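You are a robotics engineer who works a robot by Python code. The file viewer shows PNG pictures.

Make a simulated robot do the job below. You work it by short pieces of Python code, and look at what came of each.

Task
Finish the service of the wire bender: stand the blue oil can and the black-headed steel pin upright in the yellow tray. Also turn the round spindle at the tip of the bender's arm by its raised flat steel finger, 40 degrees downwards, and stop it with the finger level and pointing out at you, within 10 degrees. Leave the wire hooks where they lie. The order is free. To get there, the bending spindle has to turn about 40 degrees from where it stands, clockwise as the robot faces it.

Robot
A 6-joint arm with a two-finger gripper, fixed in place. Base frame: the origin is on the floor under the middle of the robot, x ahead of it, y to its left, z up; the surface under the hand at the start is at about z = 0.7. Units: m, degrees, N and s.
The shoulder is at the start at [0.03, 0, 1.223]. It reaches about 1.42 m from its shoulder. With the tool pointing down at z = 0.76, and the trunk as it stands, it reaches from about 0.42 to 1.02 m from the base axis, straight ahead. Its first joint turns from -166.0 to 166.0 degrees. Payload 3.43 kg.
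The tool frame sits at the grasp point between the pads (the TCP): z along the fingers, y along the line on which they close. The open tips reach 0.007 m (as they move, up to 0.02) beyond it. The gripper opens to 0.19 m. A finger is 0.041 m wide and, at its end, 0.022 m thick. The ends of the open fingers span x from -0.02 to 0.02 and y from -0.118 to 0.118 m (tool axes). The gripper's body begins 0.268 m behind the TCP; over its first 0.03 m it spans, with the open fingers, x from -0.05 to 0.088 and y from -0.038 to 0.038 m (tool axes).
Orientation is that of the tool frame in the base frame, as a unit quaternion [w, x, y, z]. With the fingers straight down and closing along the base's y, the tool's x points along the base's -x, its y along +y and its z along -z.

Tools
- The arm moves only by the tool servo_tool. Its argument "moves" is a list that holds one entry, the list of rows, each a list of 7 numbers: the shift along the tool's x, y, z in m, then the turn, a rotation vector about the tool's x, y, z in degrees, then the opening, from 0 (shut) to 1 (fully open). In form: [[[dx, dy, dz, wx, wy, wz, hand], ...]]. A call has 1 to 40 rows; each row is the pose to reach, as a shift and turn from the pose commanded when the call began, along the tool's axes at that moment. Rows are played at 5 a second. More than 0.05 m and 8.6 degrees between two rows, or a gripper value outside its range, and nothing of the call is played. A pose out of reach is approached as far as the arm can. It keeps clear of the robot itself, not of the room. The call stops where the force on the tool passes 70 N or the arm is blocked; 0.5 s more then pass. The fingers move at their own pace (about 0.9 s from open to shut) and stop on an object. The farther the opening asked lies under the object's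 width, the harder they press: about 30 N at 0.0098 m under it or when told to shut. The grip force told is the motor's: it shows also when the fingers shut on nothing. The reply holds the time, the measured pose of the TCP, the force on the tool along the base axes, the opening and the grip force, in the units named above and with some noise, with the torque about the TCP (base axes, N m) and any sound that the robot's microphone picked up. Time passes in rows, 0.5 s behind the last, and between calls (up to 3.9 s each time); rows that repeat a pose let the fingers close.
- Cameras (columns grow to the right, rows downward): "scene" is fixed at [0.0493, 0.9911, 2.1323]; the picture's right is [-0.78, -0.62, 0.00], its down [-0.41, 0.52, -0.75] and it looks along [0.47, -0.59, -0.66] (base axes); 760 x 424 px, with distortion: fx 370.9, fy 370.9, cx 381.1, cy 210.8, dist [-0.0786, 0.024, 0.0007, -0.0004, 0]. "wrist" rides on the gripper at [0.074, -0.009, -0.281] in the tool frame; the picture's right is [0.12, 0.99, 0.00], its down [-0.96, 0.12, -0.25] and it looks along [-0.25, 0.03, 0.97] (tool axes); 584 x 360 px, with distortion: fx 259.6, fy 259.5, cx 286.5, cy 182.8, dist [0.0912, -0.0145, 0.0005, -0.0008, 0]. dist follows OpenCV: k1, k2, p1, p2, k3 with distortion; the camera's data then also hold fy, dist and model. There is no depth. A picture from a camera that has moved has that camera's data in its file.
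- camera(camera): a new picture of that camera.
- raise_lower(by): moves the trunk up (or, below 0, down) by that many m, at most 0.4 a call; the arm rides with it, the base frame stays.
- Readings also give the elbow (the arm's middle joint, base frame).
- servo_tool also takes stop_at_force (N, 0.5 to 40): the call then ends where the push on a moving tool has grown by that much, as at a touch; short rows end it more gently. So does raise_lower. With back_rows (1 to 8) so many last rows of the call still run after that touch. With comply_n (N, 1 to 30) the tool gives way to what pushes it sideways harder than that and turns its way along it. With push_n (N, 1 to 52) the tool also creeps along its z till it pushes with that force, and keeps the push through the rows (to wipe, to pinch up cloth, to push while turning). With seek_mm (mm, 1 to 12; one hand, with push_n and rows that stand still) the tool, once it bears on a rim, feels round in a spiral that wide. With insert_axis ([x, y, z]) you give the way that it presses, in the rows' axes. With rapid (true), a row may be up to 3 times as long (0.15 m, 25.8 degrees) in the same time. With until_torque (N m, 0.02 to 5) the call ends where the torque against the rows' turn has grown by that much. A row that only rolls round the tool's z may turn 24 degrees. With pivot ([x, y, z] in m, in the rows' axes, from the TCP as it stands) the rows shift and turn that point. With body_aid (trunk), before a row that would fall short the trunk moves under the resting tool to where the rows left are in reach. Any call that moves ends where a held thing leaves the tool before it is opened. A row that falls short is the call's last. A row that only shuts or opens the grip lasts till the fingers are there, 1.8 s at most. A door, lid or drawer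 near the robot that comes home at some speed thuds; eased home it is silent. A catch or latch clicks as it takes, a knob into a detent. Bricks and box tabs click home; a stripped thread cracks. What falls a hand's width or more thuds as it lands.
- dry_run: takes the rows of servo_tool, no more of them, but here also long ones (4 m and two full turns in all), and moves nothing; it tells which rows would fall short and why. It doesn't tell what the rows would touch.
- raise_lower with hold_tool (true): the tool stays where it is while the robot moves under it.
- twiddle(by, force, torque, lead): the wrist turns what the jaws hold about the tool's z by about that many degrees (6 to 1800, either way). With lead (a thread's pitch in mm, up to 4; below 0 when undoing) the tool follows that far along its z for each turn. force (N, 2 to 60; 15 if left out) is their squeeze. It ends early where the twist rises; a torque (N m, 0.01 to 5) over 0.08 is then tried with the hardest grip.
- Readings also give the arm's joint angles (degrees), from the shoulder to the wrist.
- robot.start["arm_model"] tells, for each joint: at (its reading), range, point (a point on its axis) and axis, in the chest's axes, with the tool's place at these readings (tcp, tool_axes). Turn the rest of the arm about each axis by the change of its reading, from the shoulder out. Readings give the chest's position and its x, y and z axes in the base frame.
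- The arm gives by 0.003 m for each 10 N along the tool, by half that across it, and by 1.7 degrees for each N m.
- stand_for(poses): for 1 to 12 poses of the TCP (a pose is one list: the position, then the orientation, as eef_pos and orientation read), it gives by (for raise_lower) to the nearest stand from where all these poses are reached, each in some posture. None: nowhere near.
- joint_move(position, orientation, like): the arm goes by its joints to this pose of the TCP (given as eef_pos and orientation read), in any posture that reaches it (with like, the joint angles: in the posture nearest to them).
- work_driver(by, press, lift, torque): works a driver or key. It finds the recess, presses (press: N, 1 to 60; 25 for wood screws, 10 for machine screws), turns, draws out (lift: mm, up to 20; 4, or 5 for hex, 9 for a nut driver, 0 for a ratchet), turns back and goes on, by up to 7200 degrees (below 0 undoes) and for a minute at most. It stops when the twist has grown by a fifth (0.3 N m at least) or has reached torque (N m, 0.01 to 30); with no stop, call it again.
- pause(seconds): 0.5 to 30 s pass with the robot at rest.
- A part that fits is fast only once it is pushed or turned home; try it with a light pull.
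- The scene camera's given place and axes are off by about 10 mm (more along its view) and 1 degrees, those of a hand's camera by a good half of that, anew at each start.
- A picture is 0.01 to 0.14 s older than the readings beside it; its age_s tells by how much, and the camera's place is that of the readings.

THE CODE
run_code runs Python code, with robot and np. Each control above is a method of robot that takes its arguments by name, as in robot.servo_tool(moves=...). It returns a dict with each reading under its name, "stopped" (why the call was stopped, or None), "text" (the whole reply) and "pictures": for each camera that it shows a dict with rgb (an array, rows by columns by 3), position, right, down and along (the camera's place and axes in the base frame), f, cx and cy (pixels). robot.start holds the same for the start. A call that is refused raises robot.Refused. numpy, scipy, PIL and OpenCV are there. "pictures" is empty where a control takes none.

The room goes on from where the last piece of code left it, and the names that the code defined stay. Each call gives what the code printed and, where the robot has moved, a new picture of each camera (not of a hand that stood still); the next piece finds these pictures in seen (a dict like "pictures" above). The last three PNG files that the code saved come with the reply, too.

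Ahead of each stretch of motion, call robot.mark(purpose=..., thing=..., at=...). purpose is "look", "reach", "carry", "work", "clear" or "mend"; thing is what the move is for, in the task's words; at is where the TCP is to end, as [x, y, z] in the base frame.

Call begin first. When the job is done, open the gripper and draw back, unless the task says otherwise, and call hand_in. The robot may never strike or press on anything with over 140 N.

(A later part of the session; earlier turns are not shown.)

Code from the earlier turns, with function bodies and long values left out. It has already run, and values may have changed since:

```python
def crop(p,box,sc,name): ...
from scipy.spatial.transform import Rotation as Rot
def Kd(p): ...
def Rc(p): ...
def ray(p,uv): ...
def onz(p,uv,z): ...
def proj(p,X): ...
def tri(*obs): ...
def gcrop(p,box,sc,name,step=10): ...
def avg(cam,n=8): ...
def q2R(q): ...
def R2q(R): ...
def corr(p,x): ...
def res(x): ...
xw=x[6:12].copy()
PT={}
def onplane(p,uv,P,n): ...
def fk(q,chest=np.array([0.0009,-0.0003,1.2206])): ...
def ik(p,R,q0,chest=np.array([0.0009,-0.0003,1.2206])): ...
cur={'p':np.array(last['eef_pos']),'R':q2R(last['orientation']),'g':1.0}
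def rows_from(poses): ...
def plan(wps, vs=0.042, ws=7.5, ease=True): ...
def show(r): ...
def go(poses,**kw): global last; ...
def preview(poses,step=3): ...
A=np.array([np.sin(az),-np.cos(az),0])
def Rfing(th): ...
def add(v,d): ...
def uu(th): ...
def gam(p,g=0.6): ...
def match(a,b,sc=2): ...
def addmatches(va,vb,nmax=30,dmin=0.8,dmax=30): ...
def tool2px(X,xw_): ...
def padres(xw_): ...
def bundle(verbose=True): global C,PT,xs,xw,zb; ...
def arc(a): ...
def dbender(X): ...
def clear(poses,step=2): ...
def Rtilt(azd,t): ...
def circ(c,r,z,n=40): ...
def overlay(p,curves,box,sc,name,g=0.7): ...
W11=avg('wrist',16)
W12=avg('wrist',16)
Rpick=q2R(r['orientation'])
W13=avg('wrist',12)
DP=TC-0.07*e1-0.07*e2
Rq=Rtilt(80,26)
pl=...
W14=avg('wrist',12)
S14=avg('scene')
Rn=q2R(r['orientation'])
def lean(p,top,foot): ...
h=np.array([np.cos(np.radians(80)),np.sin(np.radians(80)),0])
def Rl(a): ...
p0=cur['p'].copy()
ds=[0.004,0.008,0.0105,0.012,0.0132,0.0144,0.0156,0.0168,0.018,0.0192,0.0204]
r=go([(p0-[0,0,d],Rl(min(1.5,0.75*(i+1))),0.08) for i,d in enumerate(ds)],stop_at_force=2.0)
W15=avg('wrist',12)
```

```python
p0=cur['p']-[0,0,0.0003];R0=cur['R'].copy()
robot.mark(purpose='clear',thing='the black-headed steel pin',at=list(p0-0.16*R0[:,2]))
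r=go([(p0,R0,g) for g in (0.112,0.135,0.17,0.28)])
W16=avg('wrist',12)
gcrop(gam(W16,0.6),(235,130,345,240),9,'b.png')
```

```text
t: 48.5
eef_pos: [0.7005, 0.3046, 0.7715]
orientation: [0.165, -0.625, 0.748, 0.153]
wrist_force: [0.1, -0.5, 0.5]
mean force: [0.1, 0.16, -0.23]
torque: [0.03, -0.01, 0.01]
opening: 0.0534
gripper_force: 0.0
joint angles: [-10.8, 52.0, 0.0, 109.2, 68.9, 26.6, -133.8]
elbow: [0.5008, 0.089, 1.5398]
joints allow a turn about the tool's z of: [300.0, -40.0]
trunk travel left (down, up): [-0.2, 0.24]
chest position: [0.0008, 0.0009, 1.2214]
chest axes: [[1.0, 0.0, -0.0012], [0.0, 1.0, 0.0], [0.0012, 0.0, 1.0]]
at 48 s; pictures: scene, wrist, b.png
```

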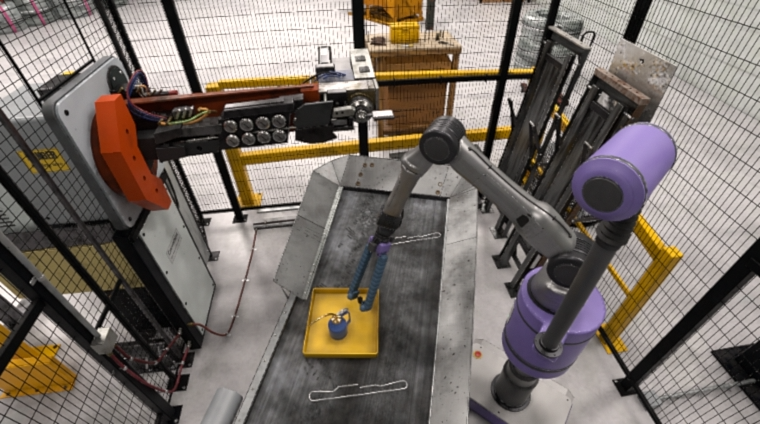

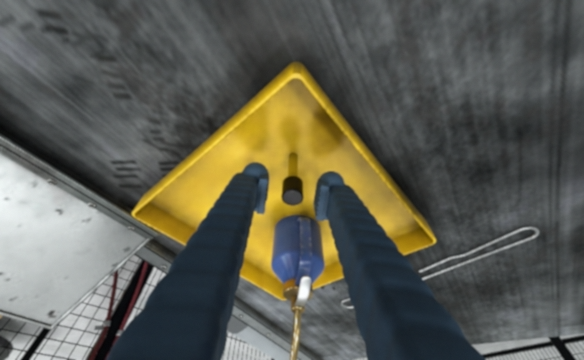

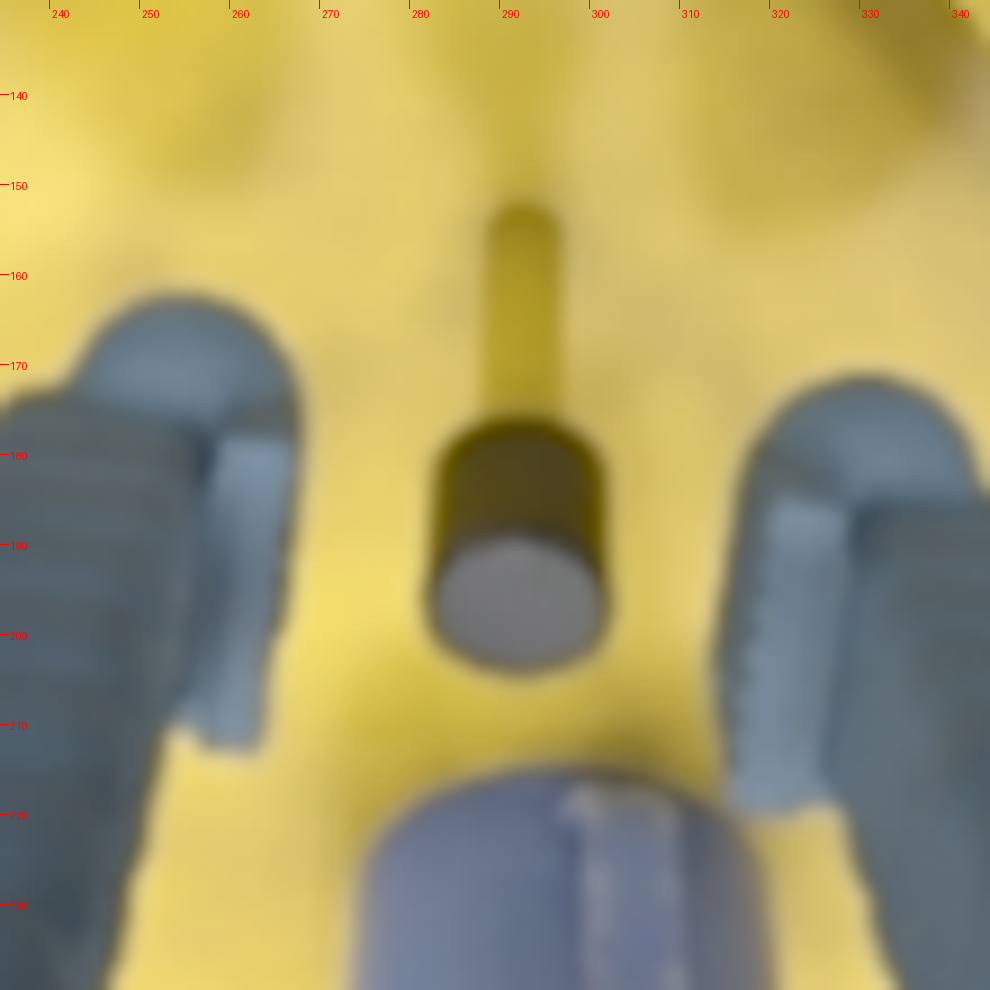

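```python
p0=cur['p'].copy();R0=cur['R'].copy()
end=p0-0.18*R0[:,2]+[-0.02,0,0]
robot.mark(purpose='clear',thing='the black-headed steel pin',at=list(end))
pl=plan([(p0-0.06*R0[:,2],R0,0.5),(end,R0,1.0)],vs=0.036)
clear(pl,3)
r=go(pl)
WF=avg('wrist');SF=avg('scene')
gcrop(gam(SF,0.8),(280,160,460,410),4.5,'a.png',20)
gcrop(gam(SF,0.8),(325,75,425,150),10,'b.png',10)
gcrop(gam(WF,0.8),(150,60,450,300),4,'c.png',20)
cs=C['S'];a=onplane(cs,(392.5,115.3),PT['fTR'],A);b=onplane(cs,(372,116),PT['fTR'],A);print(a,b)
```

```text
0 [0.7001 0.2981 0.7843] [ -10.   51.    0.  109.   66.   27. -131.] 0.0 wrist [0.68 0.12 1.16] gap fore/hand/fing/cam [0.24  0.245 0.338 0.332]
3 [0.6898 0.2566 0.871 ] [  -7.   42.   -0.  112.   55.   31. -123.] 0.0 wrist [0.67 0.08 1.24] gap fore/hand/fing/cam [0.231 0.236 0.29  0.292]
6 [0.6707 0.2266 0.9337] [  -4.   36.    0.  115.   49.   34. -118.] 0.0 wrist [0.65 0.05 1.31] gap fore/hand/fing/cam [0.237 0.242 0.281 0.29 ]
every row is in reach
t: 50.4
eef_pos: [0.6718, 0.2261, 0.9333]
orientation: [0.163, -0.624, 0.748, 0.154]
wrist_force: [-0.2, 0.0, 0.0]
torque: [0.01, -0.02, 0.0]
opening: 0.1894
gripper_force: 0.0
joint angles: [-4.2, 35.7, 0.0, 114.8, 49.3, 34.6, -118.1]
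elbow: [0.3982, 0.028, 1.661]
joints allow a turn about the tool's z of: [290.0, -50.0]
trunk travel left (down, up): [-0.2, 0.24]
chest position: [0.0006, 0.0009, 1.2214]
chest axes: [[1.0, 0.0, -0.0009], [0.0, 1.0, 0.0], [0.0009, 0.0, 1.0]]
[ 0.8996 -0.1984  1.3766] [ 0.9623 -0.1357  1.3797]
at 50 s; pictures: scene, wrist, a.png, b.png, c.png
```

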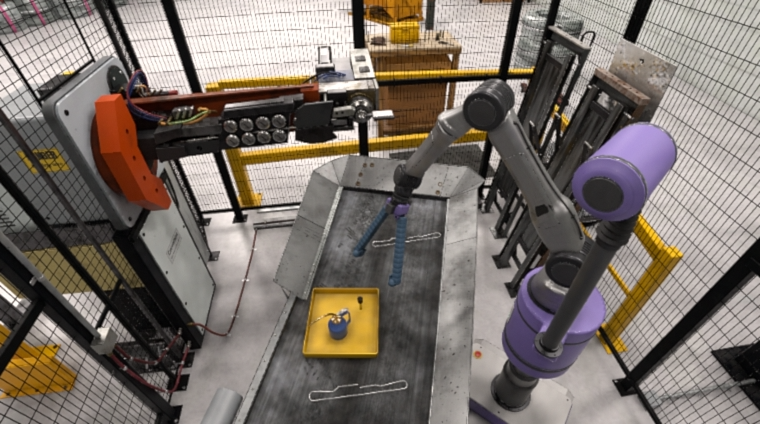

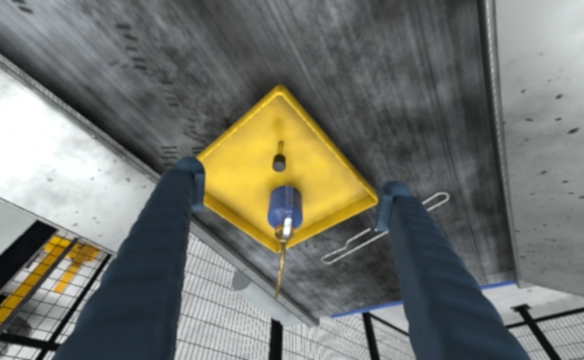

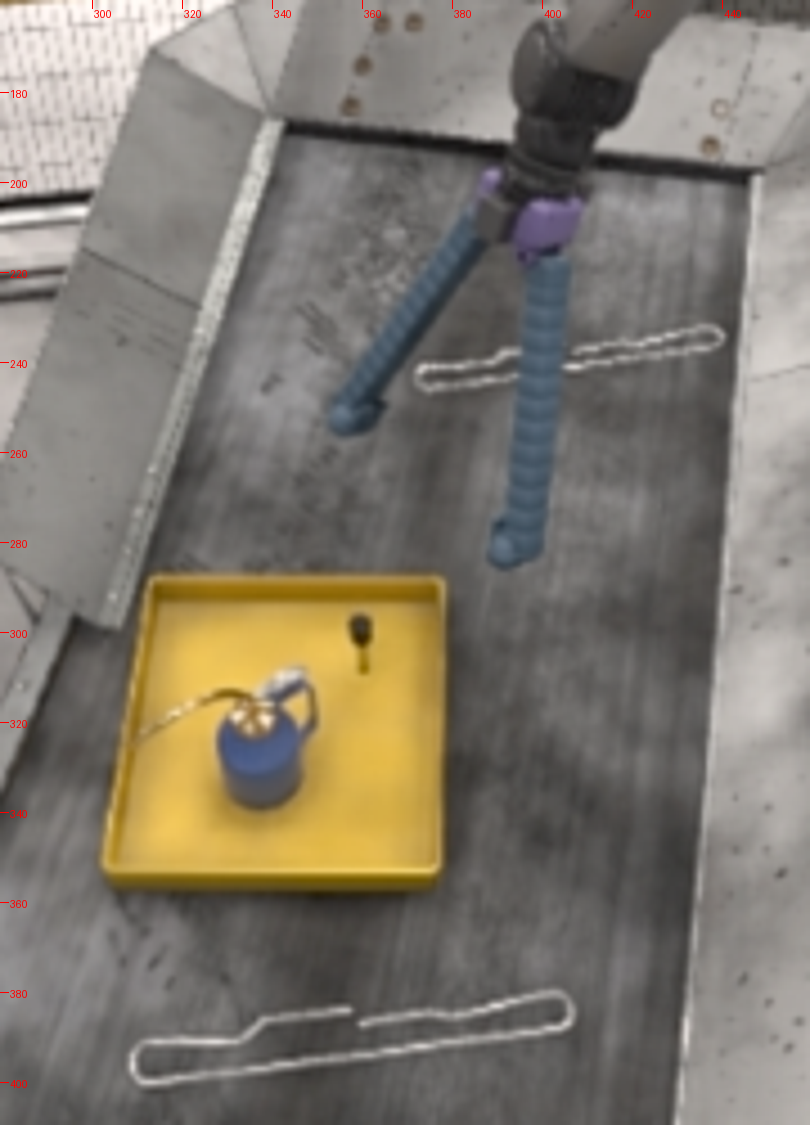

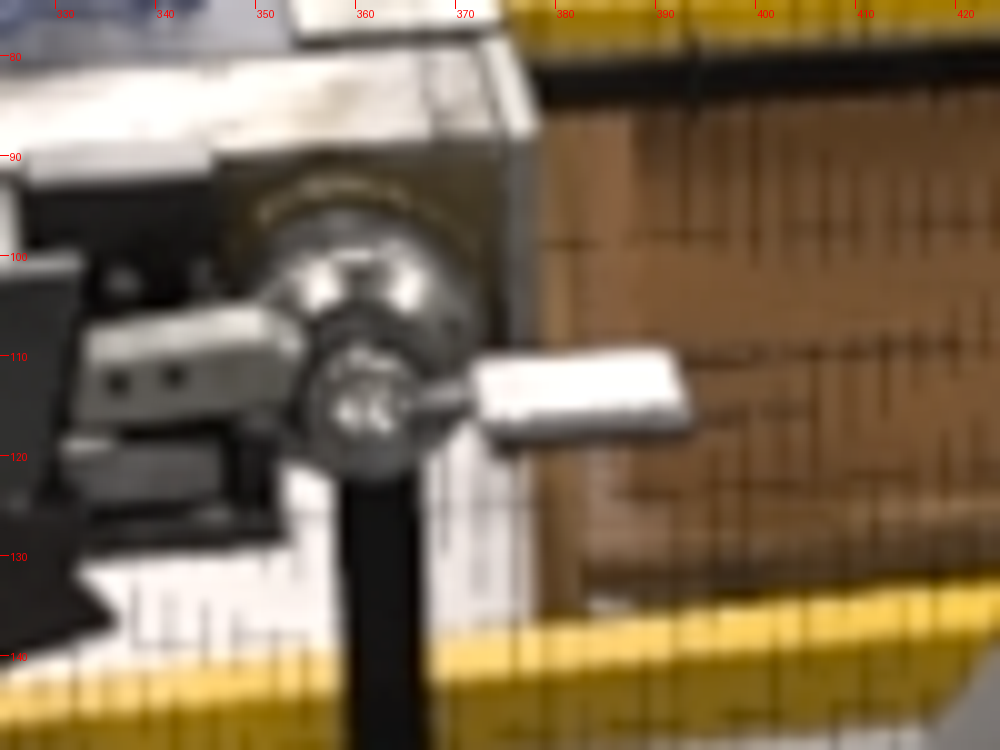

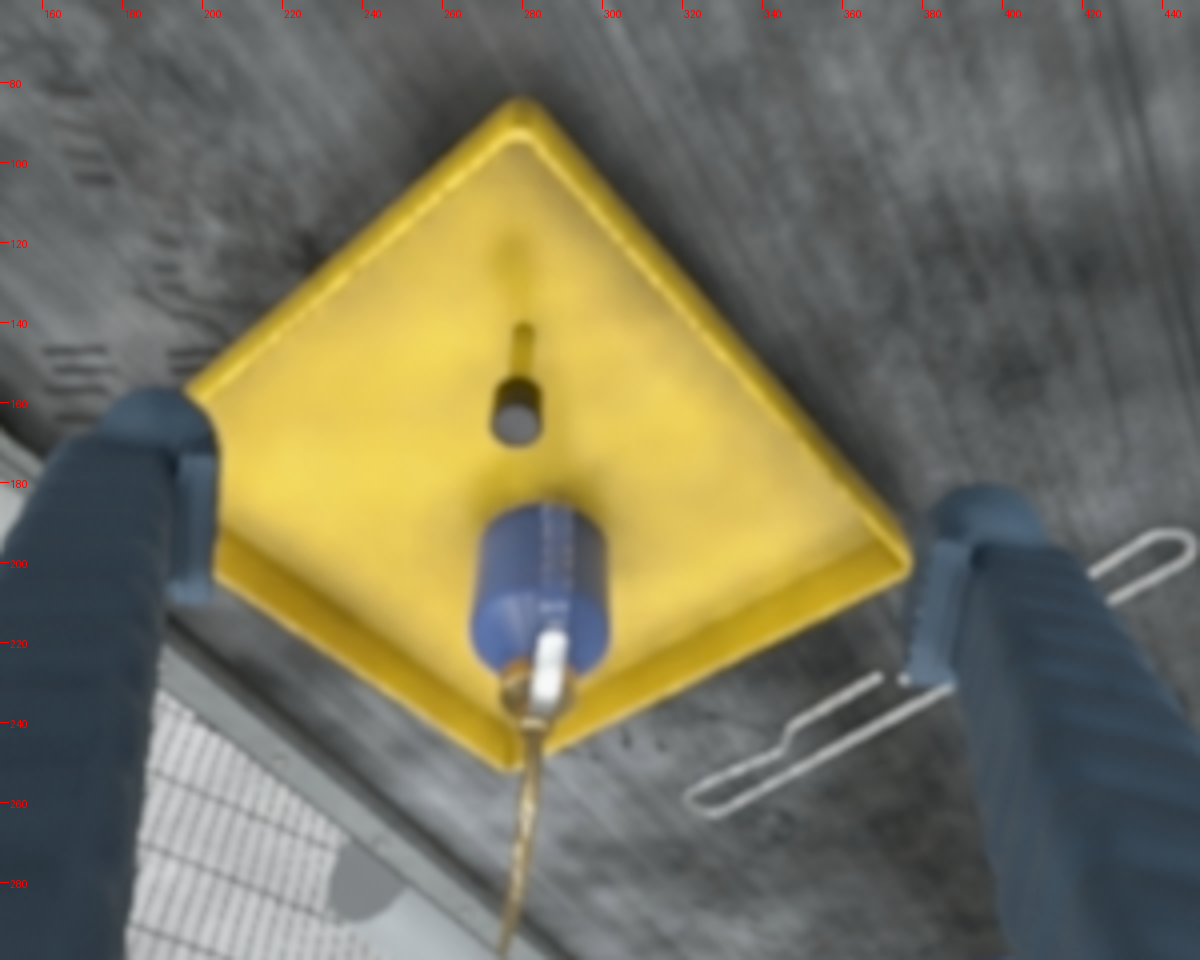

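Request:
hand_in()

```text
Handed in.
```

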